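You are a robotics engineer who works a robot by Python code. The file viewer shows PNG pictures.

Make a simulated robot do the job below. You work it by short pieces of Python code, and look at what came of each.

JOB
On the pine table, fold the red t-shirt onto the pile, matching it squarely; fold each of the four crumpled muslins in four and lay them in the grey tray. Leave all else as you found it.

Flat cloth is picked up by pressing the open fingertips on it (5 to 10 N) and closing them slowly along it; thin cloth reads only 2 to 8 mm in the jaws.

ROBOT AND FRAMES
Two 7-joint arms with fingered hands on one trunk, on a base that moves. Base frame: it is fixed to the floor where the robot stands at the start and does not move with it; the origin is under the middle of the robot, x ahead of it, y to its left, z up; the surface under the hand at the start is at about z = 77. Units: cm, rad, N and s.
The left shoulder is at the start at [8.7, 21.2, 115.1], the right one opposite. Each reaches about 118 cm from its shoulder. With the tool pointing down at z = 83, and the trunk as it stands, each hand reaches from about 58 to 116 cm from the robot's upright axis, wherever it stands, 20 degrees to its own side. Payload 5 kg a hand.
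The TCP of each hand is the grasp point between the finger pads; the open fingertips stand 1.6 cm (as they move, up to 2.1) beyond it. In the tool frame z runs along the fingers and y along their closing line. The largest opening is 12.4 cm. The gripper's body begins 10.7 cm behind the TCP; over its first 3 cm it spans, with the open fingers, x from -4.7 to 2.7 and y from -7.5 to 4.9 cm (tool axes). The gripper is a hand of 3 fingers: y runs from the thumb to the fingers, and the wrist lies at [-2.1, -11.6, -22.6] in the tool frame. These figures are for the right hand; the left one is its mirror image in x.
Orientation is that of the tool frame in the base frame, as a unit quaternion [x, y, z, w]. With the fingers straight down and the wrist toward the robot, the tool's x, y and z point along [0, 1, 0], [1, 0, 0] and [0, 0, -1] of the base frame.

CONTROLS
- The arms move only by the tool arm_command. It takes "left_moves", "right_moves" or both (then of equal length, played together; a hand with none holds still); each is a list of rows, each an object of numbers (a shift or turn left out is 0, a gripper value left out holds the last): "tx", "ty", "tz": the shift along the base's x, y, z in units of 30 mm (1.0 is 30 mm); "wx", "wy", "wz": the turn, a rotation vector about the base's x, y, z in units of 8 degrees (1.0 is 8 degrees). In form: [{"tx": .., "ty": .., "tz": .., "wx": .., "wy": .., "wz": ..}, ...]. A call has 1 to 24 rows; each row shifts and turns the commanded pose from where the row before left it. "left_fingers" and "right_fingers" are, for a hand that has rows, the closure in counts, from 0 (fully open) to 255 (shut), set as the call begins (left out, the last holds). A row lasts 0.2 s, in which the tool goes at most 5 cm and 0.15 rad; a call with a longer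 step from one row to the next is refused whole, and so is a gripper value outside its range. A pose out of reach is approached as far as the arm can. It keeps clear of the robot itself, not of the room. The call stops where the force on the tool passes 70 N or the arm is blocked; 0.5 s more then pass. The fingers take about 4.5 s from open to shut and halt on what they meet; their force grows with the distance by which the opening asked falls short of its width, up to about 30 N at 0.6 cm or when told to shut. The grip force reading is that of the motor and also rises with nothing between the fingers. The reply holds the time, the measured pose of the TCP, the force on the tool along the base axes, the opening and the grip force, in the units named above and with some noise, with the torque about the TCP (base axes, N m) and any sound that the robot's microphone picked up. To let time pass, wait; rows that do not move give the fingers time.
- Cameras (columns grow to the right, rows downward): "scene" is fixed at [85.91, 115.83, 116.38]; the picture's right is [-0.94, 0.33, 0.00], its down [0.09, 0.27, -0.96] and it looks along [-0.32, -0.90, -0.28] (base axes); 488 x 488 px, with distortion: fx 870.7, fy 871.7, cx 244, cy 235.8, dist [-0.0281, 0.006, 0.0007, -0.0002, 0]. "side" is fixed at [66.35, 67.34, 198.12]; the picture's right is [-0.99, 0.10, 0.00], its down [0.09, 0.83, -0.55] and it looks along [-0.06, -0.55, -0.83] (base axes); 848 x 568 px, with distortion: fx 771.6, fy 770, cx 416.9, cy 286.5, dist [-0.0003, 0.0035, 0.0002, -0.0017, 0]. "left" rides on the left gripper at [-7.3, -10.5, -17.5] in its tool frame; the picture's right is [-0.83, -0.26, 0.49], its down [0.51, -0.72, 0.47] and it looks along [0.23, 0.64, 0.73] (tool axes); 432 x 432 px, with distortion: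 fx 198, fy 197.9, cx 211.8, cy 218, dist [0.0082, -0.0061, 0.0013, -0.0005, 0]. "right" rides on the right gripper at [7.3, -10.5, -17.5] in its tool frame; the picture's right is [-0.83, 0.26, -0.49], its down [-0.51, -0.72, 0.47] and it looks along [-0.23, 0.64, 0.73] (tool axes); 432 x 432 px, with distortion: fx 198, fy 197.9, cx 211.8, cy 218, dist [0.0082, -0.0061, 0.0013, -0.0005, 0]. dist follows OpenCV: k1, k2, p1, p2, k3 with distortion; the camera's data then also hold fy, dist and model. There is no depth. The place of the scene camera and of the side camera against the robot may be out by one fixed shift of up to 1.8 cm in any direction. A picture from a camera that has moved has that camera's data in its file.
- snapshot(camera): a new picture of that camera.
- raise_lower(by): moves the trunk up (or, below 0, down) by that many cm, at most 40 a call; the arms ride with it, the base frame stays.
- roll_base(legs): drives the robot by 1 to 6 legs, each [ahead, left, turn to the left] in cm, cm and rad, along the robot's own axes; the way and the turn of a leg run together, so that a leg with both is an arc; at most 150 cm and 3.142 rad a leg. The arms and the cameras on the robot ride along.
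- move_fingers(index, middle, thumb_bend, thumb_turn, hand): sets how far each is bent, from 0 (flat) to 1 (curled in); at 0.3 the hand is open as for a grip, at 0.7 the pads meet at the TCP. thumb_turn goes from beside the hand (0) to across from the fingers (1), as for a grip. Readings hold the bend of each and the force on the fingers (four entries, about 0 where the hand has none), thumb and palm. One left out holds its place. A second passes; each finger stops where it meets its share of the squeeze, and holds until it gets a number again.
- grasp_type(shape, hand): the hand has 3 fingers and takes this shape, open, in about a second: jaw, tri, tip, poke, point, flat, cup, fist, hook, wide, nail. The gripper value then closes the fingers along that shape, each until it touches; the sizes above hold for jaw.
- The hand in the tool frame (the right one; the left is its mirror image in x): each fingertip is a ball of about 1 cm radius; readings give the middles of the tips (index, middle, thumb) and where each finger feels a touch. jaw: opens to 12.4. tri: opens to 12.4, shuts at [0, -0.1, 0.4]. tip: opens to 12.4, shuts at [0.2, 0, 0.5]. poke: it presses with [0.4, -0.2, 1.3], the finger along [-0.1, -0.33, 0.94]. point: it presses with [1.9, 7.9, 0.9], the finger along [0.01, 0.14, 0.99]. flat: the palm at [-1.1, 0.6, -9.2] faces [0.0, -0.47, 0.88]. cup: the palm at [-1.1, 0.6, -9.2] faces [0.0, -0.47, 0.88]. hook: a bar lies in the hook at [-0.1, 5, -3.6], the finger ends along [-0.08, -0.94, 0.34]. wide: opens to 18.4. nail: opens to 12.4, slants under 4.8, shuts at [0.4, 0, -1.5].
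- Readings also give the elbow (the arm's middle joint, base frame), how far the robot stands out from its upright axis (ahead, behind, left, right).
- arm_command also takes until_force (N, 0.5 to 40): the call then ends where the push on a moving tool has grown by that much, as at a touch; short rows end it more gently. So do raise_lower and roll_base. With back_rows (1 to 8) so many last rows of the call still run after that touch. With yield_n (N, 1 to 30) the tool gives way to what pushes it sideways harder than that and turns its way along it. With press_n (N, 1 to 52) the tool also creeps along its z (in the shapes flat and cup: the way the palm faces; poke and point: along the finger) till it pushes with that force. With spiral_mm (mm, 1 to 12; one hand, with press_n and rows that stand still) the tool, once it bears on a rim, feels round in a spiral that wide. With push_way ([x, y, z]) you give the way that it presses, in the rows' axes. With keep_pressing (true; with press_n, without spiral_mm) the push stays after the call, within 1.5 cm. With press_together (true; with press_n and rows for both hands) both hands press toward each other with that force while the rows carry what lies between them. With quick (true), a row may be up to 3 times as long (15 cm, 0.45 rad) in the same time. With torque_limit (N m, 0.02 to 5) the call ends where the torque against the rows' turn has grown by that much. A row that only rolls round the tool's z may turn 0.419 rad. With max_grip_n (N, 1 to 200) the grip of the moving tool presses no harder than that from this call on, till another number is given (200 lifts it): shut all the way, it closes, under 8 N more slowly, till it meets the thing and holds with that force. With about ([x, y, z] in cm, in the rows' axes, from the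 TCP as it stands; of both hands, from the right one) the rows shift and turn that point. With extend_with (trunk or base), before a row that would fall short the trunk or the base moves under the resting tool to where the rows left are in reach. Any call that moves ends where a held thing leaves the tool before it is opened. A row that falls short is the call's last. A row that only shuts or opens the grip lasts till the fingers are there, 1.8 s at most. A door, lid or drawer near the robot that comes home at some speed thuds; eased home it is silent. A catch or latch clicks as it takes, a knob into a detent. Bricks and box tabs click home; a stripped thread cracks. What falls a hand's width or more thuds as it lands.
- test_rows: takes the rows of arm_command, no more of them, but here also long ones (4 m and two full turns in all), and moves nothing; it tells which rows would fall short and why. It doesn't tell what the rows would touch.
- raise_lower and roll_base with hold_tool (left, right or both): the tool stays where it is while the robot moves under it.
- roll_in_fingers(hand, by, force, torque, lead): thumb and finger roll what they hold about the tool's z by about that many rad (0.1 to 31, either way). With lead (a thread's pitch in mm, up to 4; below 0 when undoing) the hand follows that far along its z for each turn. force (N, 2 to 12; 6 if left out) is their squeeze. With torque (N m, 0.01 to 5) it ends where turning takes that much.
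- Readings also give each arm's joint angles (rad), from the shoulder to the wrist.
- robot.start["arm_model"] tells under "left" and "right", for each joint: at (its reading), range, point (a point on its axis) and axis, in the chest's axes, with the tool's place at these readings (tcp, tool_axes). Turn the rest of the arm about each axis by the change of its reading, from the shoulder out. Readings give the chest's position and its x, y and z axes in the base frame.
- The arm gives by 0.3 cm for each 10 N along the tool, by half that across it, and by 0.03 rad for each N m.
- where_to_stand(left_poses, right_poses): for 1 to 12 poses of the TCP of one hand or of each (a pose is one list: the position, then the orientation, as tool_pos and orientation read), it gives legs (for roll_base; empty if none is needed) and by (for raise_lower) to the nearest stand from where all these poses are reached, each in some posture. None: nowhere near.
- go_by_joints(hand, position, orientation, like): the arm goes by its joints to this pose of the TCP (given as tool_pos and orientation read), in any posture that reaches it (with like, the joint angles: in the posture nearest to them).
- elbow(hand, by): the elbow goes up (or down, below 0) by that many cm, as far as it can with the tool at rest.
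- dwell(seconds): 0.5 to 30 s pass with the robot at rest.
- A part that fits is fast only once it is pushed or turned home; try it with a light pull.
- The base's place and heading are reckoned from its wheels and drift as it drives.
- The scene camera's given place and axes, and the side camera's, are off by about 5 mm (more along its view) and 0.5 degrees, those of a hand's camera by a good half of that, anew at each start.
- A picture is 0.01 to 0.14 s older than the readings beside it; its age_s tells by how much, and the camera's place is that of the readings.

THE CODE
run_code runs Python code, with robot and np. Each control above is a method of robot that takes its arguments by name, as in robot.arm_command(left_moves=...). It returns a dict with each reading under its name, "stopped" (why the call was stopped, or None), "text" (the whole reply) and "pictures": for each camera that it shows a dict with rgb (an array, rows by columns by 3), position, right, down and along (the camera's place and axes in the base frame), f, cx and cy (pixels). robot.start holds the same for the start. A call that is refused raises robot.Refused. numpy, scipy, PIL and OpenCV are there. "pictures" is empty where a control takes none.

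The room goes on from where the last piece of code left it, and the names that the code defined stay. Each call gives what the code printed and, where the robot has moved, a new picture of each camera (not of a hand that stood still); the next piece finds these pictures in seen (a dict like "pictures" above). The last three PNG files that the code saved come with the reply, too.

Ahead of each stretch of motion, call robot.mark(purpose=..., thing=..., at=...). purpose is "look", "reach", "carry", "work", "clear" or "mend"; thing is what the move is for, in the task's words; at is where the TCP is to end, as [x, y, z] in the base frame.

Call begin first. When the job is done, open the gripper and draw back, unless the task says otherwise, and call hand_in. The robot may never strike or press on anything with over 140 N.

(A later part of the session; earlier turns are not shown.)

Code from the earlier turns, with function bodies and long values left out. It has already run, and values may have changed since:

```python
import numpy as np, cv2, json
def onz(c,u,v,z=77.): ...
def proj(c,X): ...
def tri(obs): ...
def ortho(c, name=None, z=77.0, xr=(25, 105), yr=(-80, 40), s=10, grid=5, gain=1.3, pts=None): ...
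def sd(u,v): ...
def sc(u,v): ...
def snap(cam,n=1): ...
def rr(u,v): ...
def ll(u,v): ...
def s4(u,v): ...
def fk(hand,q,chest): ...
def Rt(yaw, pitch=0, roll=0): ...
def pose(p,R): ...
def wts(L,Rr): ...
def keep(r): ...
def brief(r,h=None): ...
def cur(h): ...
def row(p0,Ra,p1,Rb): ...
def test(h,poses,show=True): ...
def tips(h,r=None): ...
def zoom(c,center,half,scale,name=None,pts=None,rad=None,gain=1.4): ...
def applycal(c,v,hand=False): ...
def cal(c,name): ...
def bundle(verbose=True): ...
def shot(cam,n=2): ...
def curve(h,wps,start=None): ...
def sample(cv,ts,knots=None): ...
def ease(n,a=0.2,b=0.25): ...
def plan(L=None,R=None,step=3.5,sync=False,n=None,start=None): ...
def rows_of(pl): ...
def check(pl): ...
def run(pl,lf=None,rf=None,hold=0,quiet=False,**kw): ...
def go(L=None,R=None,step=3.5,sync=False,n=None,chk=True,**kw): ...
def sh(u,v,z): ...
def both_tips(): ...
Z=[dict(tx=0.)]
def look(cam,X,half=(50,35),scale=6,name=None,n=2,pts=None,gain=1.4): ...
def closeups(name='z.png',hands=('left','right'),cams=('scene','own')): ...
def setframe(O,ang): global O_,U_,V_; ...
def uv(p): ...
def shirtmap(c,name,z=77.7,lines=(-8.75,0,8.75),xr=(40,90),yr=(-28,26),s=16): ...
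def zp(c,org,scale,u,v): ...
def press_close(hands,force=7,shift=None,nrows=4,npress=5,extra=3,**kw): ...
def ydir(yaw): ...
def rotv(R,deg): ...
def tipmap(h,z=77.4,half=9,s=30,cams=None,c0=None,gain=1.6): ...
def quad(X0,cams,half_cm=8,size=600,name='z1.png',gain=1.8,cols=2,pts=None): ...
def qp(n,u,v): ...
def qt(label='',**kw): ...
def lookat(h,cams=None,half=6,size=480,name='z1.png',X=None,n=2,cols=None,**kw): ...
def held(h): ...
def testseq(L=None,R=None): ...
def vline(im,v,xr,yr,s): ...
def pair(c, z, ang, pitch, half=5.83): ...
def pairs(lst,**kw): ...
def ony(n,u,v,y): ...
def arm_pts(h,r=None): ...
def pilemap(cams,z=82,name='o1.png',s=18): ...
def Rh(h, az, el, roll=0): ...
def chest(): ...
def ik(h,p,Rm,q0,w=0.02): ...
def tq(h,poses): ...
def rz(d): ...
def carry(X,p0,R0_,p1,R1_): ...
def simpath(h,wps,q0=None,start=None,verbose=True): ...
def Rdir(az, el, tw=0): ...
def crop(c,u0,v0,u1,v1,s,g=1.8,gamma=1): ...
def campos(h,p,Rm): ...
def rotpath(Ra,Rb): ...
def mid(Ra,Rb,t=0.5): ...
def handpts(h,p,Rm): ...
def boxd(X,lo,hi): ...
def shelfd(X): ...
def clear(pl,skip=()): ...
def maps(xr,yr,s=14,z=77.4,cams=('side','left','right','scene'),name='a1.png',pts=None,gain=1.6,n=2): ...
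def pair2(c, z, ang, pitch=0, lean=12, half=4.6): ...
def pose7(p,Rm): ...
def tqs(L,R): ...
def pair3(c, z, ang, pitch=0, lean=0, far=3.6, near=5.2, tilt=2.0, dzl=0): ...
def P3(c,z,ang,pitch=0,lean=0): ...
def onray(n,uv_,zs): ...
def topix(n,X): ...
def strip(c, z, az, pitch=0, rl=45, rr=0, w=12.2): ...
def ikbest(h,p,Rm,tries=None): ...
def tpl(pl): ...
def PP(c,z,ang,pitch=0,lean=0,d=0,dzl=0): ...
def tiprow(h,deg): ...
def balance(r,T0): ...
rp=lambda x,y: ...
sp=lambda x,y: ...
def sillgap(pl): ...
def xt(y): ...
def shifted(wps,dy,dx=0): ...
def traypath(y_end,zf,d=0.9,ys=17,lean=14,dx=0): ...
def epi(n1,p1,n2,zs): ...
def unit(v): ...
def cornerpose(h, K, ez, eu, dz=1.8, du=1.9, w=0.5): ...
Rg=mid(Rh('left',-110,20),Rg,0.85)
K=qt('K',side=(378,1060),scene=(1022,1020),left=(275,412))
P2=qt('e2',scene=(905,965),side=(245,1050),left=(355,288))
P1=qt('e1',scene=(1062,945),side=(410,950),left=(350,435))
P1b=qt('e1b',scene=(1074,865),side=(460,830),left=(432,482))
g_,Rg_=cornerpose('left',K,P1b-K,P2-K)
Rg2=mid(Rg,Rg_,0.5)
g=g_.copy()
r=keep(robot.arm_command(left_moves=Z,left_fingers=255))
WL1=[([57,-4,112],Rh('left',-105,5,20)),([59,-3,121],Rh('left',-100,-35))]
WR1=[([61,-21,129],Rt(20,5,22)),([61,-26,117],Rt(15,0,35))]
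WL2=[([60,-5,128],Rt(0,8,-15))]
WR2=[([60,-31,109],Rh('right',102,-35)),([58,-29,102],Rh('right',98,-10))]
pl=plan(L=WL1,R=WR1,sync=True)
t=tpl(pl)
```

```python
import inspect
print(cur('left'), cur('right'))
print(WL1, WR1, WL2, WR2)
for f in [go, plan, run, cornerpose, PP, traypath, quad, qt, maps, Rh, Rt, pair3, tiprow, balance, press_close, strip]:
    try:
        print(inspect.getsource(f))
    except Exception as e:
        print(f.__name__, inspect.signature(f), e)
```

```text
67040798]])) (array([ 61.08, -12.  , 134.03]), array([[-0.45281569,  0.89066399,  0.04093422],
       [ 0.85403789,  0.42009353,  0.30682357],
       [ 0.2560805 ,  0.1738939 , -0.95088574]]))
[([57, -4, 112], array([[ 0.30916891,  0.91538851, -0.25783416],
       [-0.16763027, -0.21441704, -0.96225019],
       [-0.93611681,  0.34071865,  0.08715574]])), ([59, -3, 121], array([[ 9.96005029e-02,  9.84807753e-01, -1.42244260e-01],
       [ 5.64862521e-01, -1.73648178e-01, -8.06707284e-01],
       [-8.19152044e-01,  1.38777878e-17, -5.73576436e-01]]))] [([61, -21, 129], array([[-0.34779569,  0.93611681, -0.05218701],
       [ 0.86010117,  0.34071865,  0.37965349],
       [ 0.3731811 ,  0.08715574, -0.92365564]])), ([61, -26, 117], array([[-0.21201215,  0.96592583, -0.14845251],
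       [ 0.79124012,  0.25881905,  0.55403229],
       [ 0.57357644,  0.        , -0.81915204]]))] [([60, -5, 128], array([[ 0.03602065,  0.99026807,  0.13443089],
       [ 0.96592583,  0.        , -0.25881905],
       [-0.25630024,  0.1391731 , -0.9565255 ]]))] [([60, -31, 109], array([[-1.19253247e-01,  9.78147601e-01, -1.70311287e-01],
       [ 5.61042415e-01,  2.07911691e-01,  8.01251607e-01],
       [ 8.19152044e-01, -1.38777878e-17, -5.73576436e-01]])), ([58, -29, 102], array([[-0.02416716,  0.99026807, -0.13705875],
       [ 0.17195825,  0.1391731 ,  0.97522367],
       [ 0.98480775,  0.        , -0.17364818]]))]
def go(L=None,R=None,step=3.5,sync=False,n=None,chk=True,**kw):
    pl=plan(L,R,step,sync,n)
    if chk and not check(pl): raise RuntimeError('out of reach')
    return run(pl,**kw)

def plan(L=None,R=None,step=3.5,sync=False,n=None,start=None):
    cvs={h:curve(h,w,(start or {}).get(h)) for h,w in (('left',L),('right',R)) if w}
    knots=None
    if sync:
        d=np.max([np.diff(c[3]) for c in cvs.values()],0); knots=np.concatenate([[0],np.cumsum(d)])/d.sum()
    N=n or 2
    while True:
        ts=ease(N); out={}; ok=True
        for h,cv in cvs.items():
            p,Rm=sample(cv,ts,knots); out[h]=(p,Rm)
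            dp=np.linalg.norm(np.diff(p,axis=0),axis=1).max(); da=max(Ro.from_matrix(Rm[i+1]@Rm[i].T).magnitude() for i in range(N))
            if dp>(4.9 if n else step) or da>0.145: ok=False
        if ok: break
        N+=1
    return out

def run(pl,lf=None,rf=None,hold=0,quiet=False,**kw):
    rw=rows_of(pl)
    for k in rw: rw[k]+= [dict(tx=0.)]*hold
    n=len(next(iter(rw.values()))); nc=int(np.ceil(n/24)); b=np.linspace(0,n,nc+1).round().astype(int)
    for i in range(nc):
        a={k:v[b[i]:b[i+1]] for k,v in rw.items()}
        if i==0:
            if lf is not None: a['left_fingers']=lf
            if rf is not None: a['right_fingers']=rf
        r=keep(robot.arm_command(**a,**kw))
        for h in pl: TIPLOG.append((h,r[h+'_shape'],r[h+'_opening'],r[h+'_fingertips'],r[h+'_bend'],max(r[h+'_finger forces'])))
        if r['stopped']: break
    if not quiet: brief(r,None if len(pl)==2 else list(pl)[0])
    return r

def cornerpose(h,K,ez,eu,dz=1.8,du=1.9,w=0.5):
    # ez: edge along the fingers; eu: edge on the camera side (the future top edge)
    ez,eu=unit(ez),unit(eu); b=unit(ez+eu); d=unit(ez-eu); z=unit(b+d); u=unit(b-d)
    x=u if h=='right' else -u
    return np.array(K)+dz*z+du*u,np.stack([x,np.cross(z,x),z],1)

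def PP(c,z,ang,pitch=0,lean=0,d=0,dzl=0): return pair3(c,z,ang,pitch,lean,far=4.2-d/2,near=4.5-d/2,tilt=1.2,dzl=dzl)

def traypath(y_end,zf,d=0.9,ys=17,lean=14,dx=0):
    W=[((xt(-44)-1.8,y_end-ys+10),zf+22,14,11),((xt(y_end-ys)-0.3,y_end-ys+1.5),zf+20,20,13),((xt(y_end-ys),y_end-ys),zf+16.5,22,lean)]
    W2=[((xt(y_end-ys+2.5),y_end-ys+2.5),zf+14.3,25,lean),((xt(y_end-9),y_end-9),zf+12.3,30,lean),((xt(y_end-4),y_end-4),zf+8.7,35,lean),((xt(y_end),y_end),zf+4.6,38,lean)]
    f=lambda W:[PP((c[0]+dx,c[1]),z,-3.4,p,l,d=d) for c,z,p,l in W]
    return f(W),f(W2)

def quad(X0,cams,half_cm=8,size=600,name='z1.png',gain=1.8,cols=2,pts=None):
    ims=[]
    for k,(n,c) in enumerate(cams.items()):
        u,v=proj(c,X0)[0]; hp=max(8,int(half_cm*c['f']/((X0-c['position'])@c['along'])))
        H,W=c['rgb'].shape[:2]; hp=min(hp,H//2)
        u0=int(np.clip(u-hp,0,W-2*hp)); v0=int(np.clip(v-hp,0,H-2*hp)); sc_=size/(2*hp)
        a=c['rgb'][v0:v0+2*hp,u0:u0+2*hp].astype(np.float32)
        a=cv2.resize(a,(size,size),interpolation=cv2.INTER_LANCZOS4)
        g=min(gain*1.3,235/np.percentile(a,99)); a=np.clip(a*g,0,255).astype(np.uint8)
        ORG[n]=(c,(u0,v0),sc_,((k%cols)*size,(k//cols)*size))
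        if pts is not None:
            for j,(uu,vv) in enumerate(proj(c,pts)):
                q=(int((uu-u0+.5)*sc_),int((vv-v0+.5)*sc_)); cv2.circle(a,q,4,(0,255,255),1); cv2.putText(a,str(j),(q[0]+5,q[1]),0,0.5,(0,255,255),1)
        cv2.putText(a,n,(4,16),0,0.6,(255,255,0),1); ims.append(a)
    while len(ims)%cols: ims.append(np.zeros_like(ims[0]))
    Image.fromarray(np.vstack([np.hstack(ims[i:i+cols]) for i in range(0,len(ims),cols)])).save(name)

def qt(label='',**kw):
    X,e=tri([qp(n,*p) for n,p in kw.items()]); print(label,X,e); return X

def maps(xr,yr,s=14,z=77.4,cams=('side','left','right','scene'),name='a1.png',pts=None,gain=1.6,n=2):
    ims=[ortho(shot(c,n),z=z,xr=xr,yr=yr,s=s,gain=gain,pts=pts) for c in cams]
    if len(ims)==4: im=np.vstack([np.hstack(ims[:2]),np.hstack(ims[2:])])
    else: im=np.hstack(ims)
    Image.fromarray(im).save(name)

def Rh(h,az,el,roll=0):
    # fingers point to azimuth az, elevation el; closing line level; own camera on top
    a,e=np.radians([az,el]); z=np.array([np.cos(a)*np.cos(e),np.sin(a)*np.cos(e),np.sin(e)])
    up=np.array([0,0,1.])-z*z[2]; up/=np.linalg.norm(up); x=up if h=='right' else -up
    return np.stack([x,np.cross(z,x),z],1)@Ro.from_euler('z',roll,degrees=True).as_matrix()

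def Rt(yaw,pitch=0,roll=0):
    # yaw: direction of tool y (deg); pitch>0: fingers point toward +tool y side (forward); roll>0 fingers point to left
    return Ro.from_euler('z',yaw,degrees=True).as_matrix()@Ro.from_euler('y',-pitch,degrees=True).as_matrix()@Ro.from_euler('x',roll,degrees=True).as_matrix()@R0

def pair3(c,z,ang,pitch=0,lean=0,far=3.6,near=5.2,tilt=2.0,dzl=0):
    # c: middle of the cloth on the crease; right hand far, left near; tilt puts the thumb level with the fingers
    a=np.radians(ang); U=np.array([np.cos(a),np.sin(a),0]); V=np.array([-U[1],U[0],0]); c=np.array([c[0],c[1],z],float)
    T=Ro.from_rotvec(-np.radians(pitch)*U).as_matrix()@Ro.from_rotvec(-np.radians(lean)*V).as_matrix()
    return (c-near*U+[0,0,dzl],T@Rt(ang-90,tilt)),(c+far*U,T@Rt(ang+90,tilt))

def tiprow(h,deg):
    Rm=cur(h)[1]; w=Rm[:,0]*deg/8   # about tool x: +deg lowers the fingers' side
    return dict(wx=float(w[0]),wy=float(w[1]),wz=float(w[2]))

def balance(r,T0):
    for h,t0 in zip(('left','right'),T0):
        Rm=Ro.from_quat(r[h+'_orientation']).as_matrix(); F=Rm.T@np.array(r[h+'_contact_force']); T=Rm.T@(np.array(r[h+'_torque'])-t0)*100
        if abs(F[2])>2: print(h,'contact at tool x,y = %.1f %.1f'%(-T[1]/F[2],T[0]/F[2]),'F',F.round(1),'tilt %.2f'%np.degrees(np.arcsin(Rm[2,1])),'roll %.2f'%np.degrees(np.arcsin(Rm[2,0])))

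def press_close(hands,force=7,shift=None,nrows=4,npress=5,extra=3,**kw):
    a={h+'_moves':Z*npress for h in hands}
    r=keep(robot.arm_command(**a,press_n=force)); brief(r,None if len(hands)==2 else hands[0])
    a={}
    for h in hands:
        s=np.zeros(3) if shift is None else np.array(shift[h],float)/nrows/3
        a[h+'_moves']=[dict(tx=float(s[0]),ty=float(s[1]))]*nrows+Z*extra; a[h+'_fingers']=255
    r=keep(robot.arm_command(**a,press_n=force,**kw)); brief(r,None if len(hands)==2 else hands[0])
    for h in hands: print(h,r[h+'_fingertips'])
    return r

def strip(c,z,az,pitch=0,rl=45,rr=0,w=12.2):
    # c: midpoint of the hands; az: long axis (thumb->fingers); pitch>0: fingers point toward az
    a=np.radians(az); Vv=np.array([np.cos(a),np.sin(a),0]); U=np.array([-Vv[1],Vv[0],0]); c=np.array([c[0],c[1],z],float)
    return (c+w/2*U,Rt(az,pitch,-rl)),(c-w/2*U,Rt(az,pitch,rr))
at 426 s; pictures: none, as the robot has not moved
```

```python
robot.mark(purpose='work',thing='white muslin',at=[60,-5,128])
pl=plan(L=WL1,R=WR1,sync=True); print(tpl(pl))
r=run(pl)
r=keep(robot.arm_command(right_moves=Z*2,right_fingers=178)); brief(r,'right')
r=go(L=WL2,R=WR2)
cams={c:shot(c,2) for c in ('scene','side','left','right')}
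quad(np.array([60,-6,108.]),cams,half_cm=26,size=700)
```

```text
OK
t=430.1 stop=None 
 l p=[58.95, -3.02, 121.0] F=[-0.2, 0.9, -0.2] open=0.00 gf=29.9 ff=[0.0, 0.0, 0.1, 0.0, 0.0, 0.0] elb=[22.0, 48.0, 115.0] 
 r p=[61.02, -26.01, 116.98] F=[-0.8, -0.4, 0.3] open=0.00 gf=30.0 ff=[0.1, 0.0, 0.0, 0.0, 0.0, 0.0] elb=[24.0, -75.0, 142.0]
t=431.6 stop=None 
 r p=[61.03, -26.0, 117.04] F=[-0.9, -0.5, 0.3] open=3.80 gf=0.0 ff=[0.0, 0.1, 0.1, 0.0, 0.1, 0.0] elb=[24.0, -75.0, 142.0]
t=434.7 stop=None 
 l p=[60.03, -4.98, 128.0] F=[-0.2, 1.3, -0.4] open=0.00 gf=30.3 ff=[0.1, 0.1, 0.0, 0.0, 0.0, 0.0] elb=[37.0, 40.0, 125.0] 
 r p=[58.02, -28.96, 101.92] F=[-0.4, -1.2, 0.6] open=3.80 gf=0.0 ff=[0.0, 0.0, 0.0, 0.0, 0.1, 0.0] elb=[14.0, -75.0, 117.0]
at 436 s; pictures: scene, right, left, side, z1.png
```

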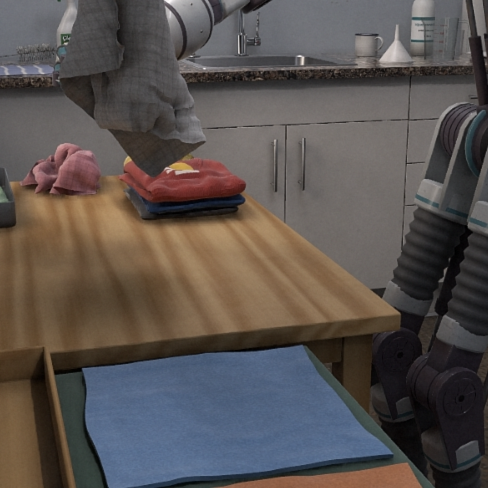

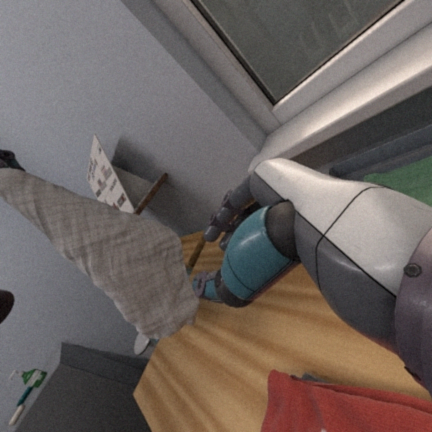

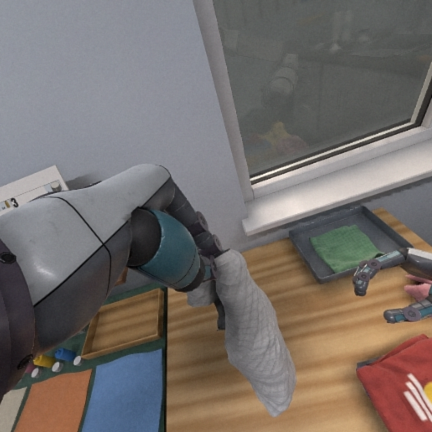

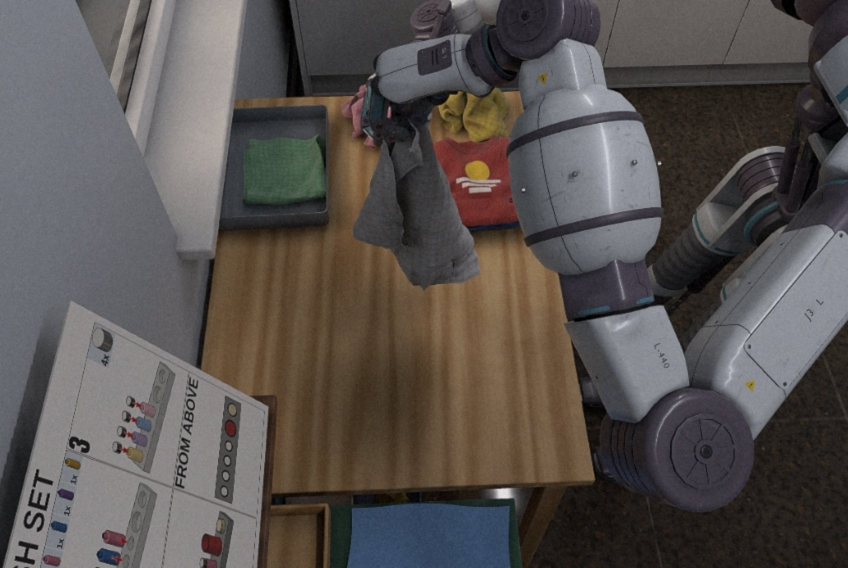

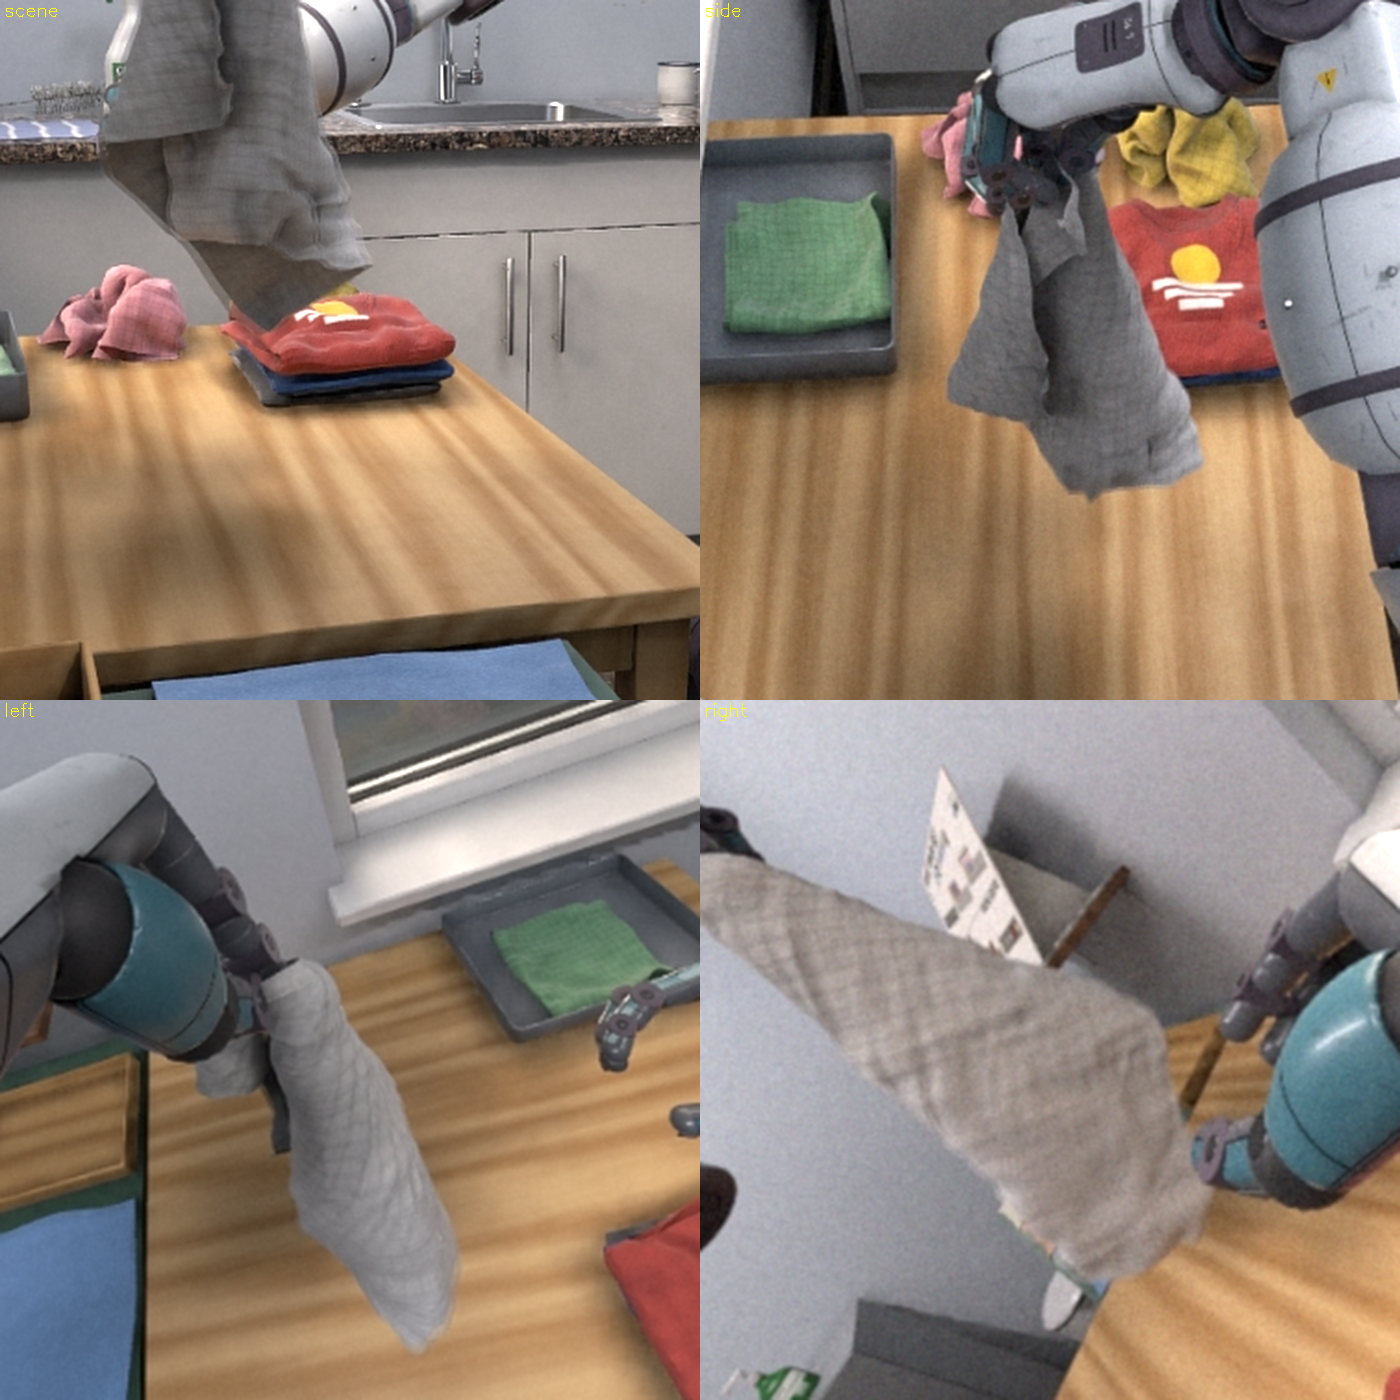

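```python
cams={c:shot(c,4) for c in ('scene','side','left','right')}
quad(np.array([61,-4,102.]),{k:cams[k] for k in ('scene','side')},half_cm=16,size=850,name='z1.png')
quad(np.array([60,-5,122.]),{k:cams[k] for k in ('left','side')},half_cm=11,size=850,name='z2.png')
```

```text
at 440 s; pictures: z1.png, z2.png
```

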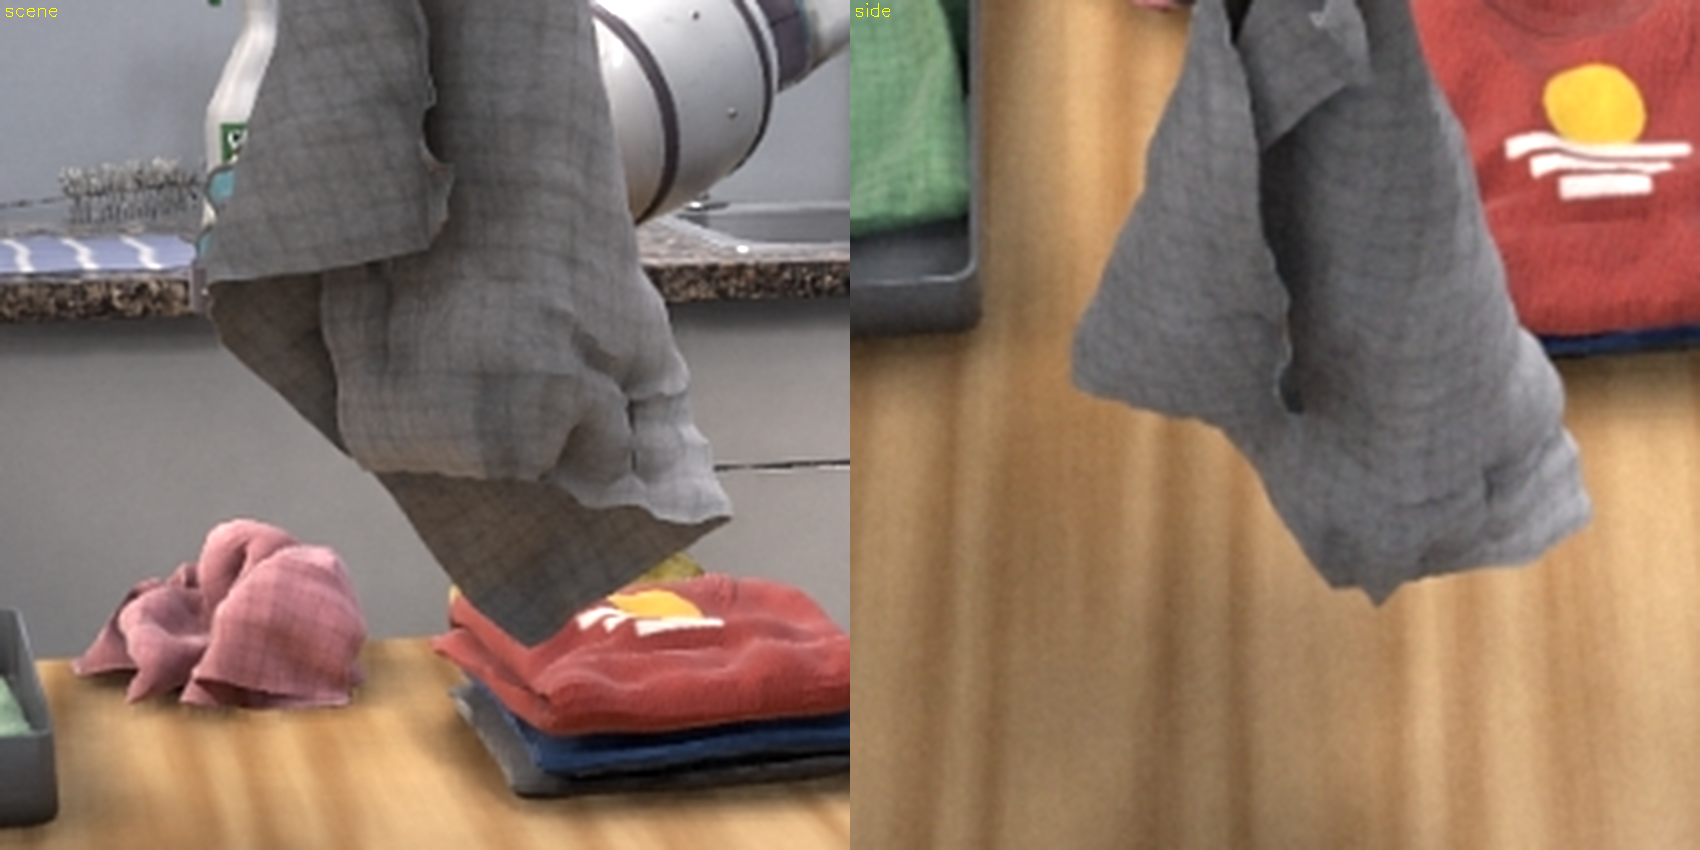

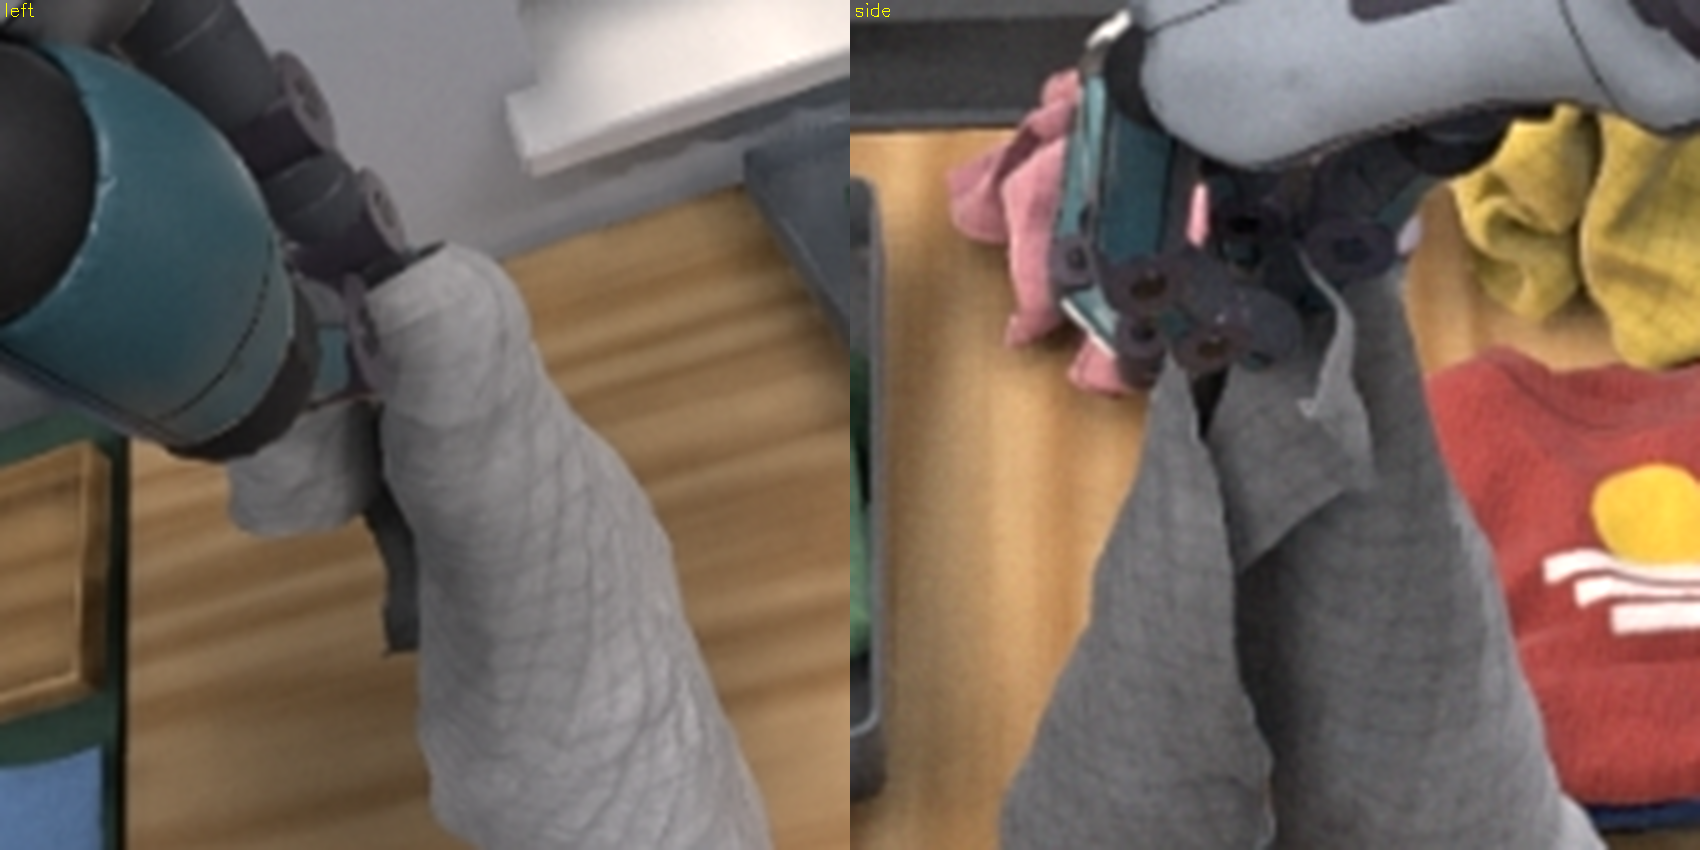

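```python
quad(np.array([61,-4,102.]),{k:cams[k] for k in ('scene','side')},half_cm=16,size=850,name='z1.png')
A=qt('lowest',scene=(530,648),side=(1378,605))
B=qt('right tip',scene=(730,517),side=(1590,520))
C=qt('flap corner',scene=(432,250),side=(1300,412))
D=qt('fold',scene=(208,282),side=(1075,378))
E=qt('inner lobe',scene=(365,468),side=(1330,587))
G=cur('left')[0]
for n,X in zip('ABCDE',(A,B,C,D,E)): print(n,np.linalg.norm(X-G).round(1))
print(tips('left'))
quad(np.array([60,-5,110.]),cams,half_cm=24,size=850,name='z2.png',pts=np.array([A,B,C,D,E,G]))
```

```text
lowest [57.15 -4.08 89.33] [0.03 0.03]
right tip [48.8  -4.2  94.03] [0.05 0.05]
flap corner [ 60.55  -2.69 104.9 ] [0.23 0.23]
fold [ 68.5   -6.   103.66] [0.11 0.11]
inner lobe [61.71 -0.6  97.06] [2.24 2.24]
A 38.8
B 35.8
C 23.2
D 25.8
E 31.3
[[ 60.1302679   -5.84032384 127.80128101]
 [ 60.3188633   -3.39204759 127.10179895]
 [ 59.26006763  -4.73386337 127.49649141]]
at 440 s; pictures: z1.png, z2.png
```

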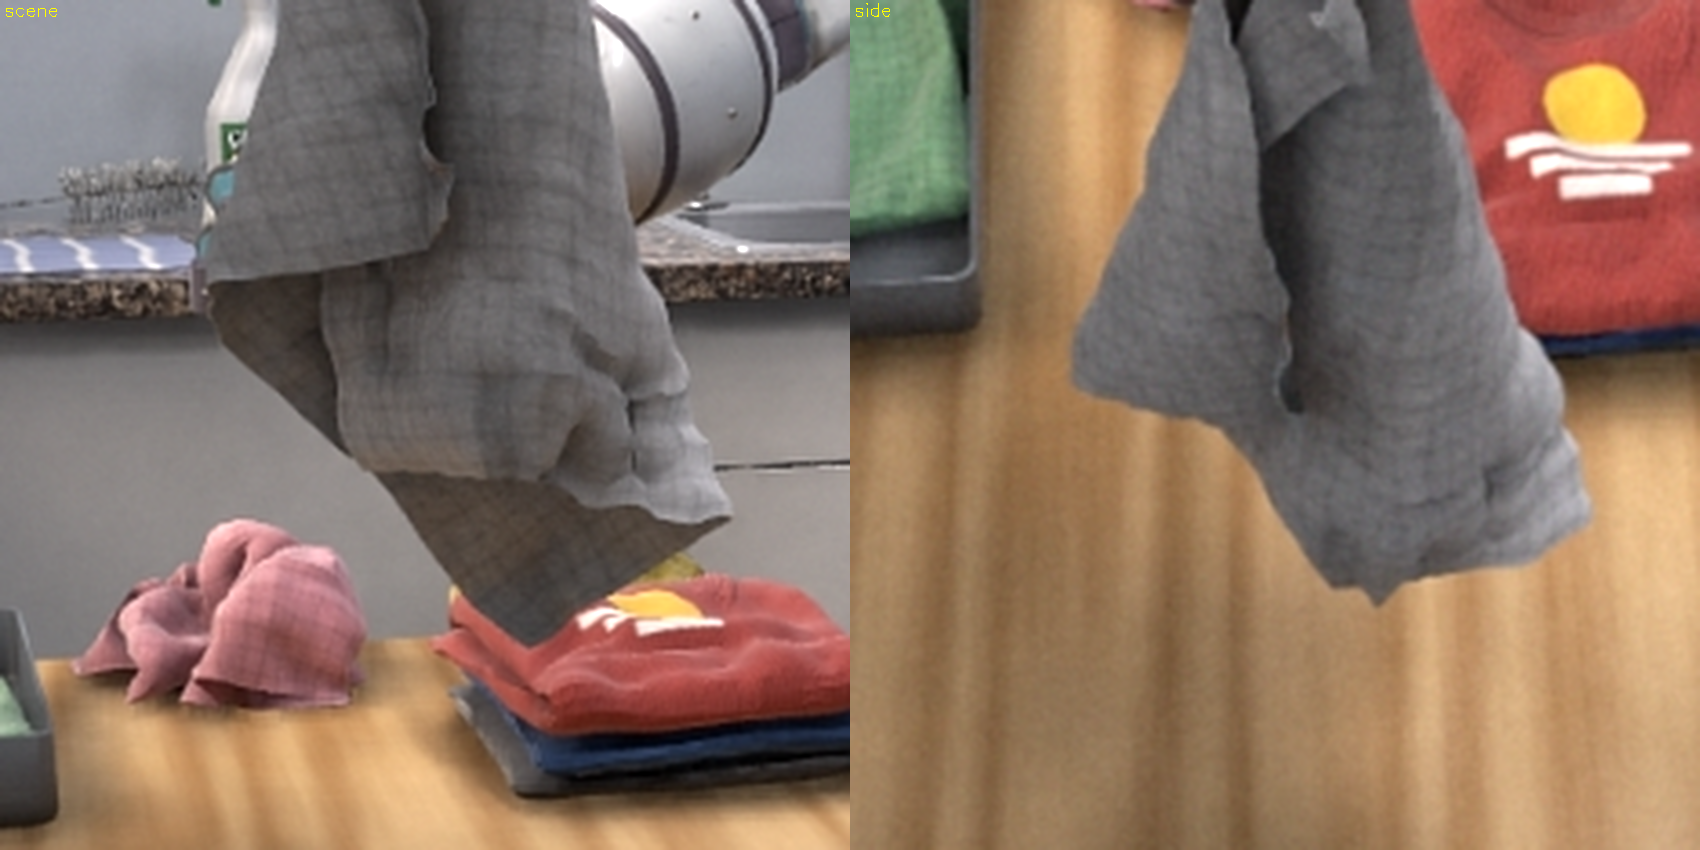

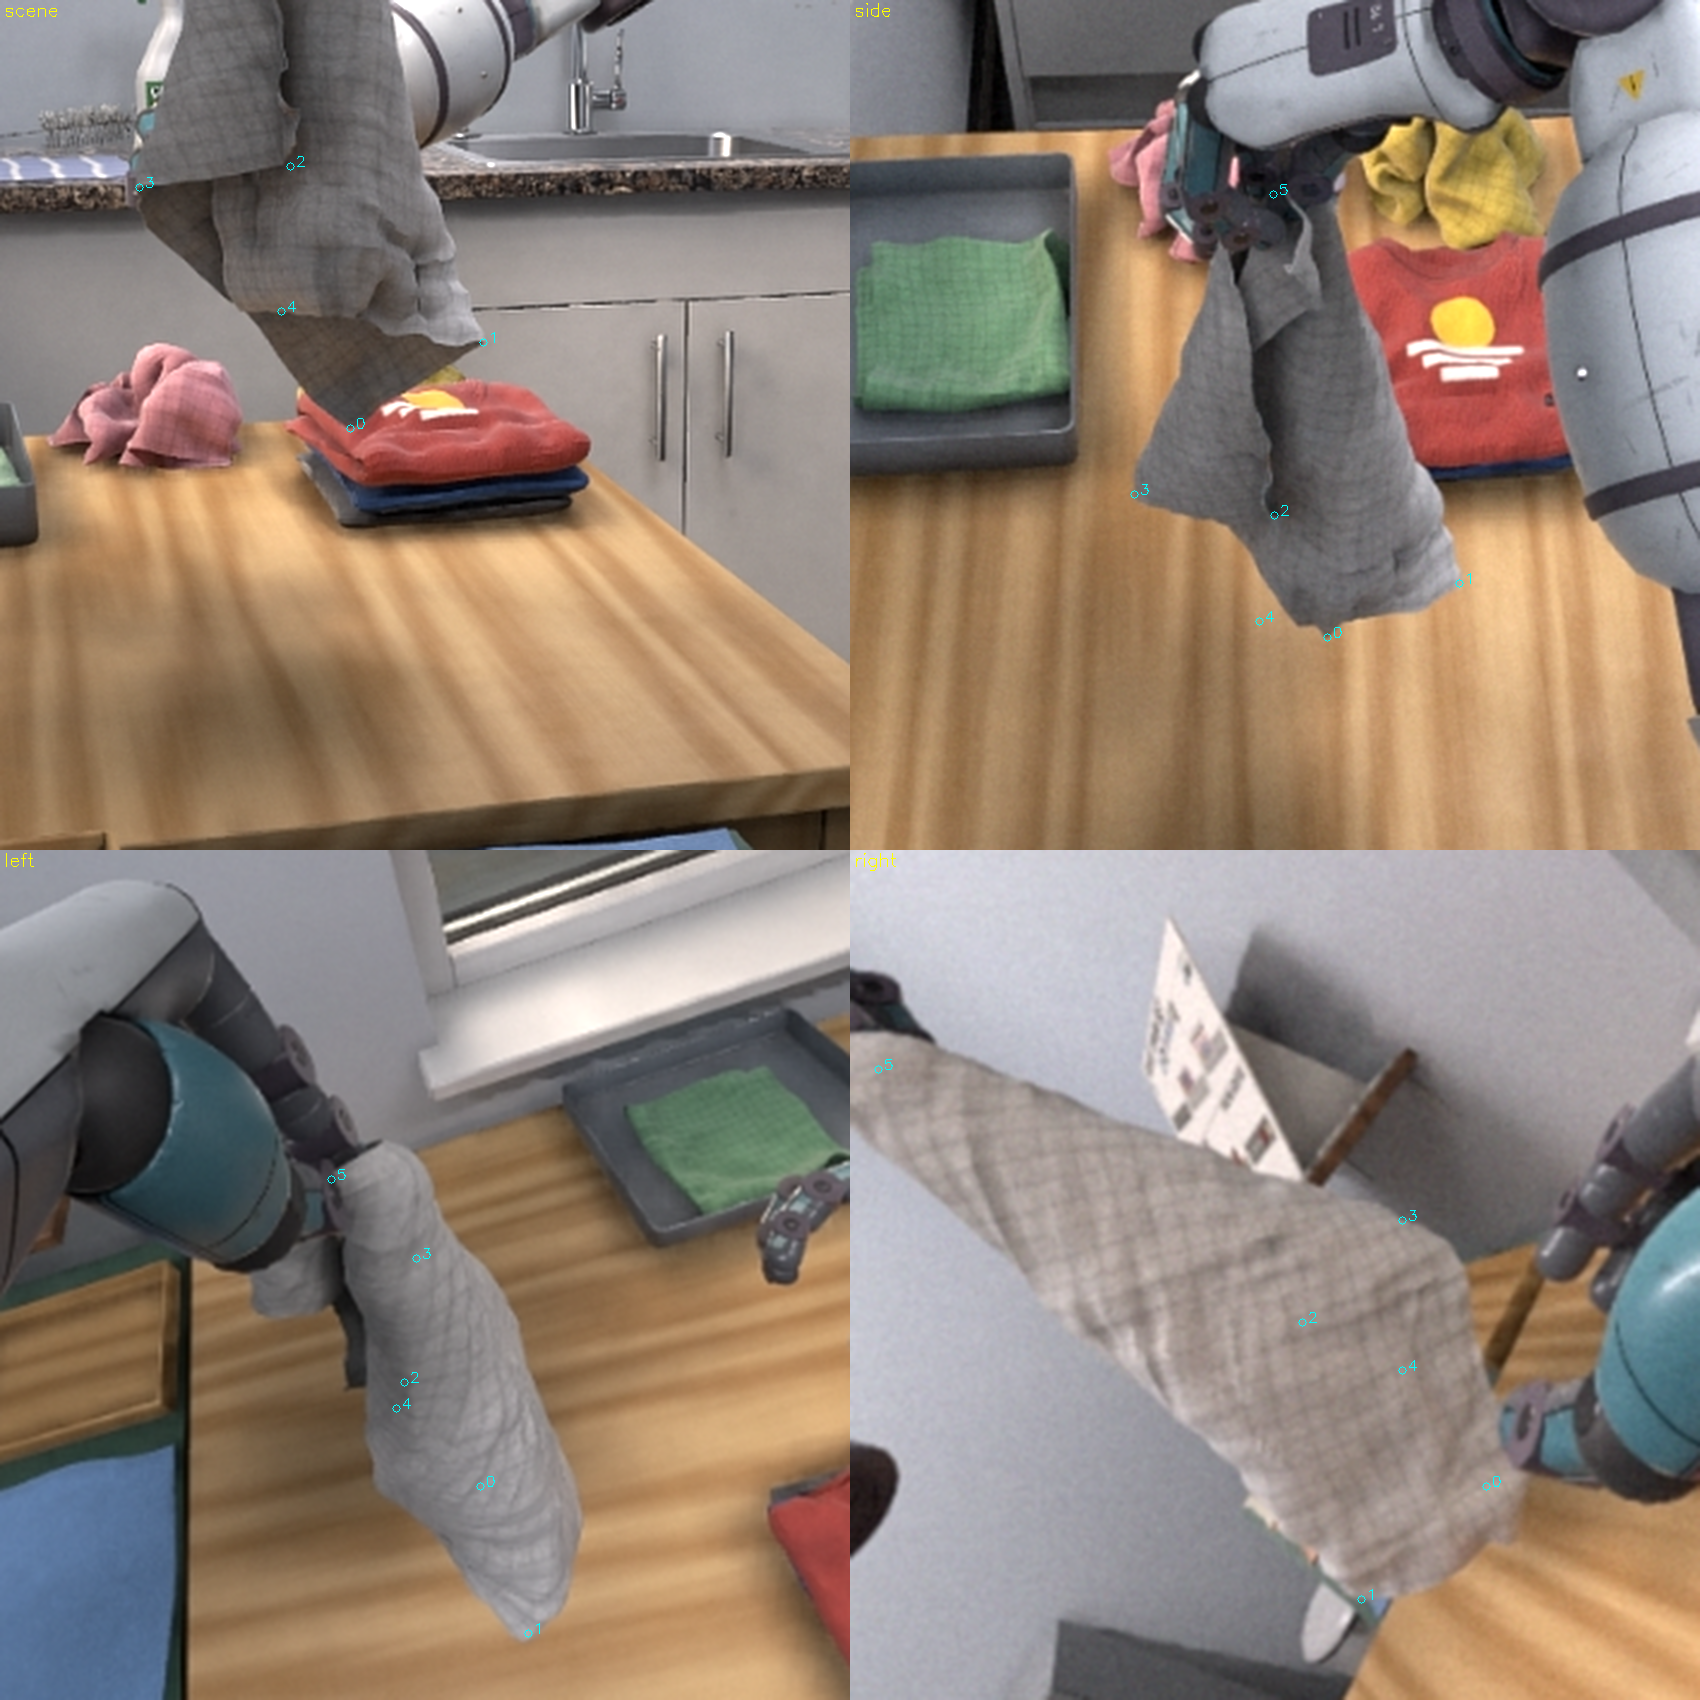

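```python
for z in (138,141,144):
    for Rm in (Rt(-85,8,-15),Rt(-85,8,0),Rt(-85,15,5)):
        print(z,tpl(plan(L=[([60,-3,z],Rm)])))
for az in (80,90):
  for el in (5,12,20):
    W=[([60.9,-9,104],Rh('right',az,el)),([60.9,0.5,105],Rh('right',az,el))]
    pl=plan(R=W); print(az,el,tpl(pl),clear(pl))
```

```text
138 OK
138 OK
138 OK
141 OK
141 OK
141 OK
144 OK
144 OK
144 OK
right {'pile': (6.9, 'wrist', 7)}
80 5 OK None
right {'pile': (4.2, 'wrist', 7)}
80 12 OK None
right {'pile': (1.3, 'wrist', 7)}
80 20 OK None
right {'pile': (6.9, 'wrist', 7)}
90 5 OK None
right {'pile': (4.2, 'wrist', 7)}
90 12 OK None
right {'pile': (1.3, 'wrist', 7)}
90 20 OK None
at 440 s; pictures: scene, side
```

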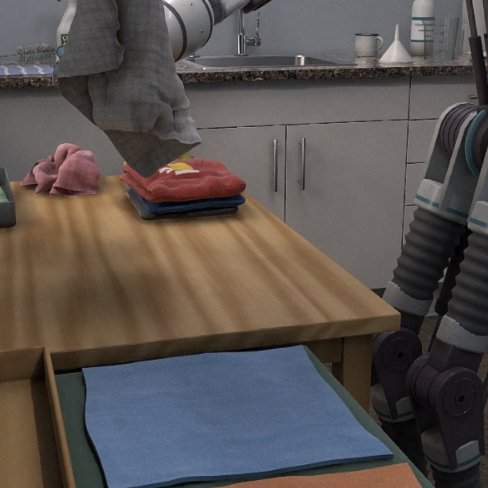

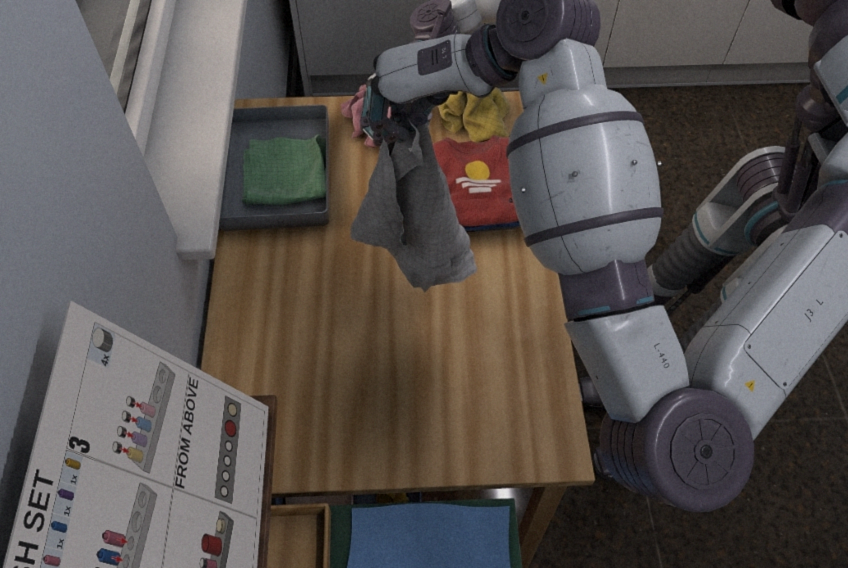

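```python
robot.mark(purpose='reach',thing='white muslin corner',at=[61,1.5,105])
p0,R0_=cur('left')
WL=[([60,-1,141],Rt(-85,8,-5))]; WR=[([60.5,-10,104],Rh('right',90,12))]
pl=plan(L=WL,R=WR); print(tpl(pl)); 
r=run(pl,hold=2,rf=165)
Ap=cur('left')[0]+rz(-85)@(A-p0); print(Ap)
cams={c:shot(c,3) for c in ('scene','side','left','right')}
quad(Ap+[0,0,3],cams,half_cm=11,size=700,pts=np.array([Ap]))
```

```text
OK
t=443.1 stop=None 
 l p=[60.01, -1.05, 141.06] F=[-0.3, 0.9, -0.4] open=0.00 gf=29.9 ff=[0.0, 0.0, 0.0, 0.0, 0.1, 0.0] elb=[41.0, 36.0, 130.0] 
 r p=[60.5, -9.99, 104.02] F=[0.5, -1.5, 1.5] open=4.26 gf=0.1 ff=[0.0, 0.0, 0.0, 0.0, 0.1, 0.1] elb=[13.0, -57.0, 96.0]
[ 60.65556669   1.8974809  102.39      ]
at 444 s; pictures: scene, right, left, side, z1.png
```

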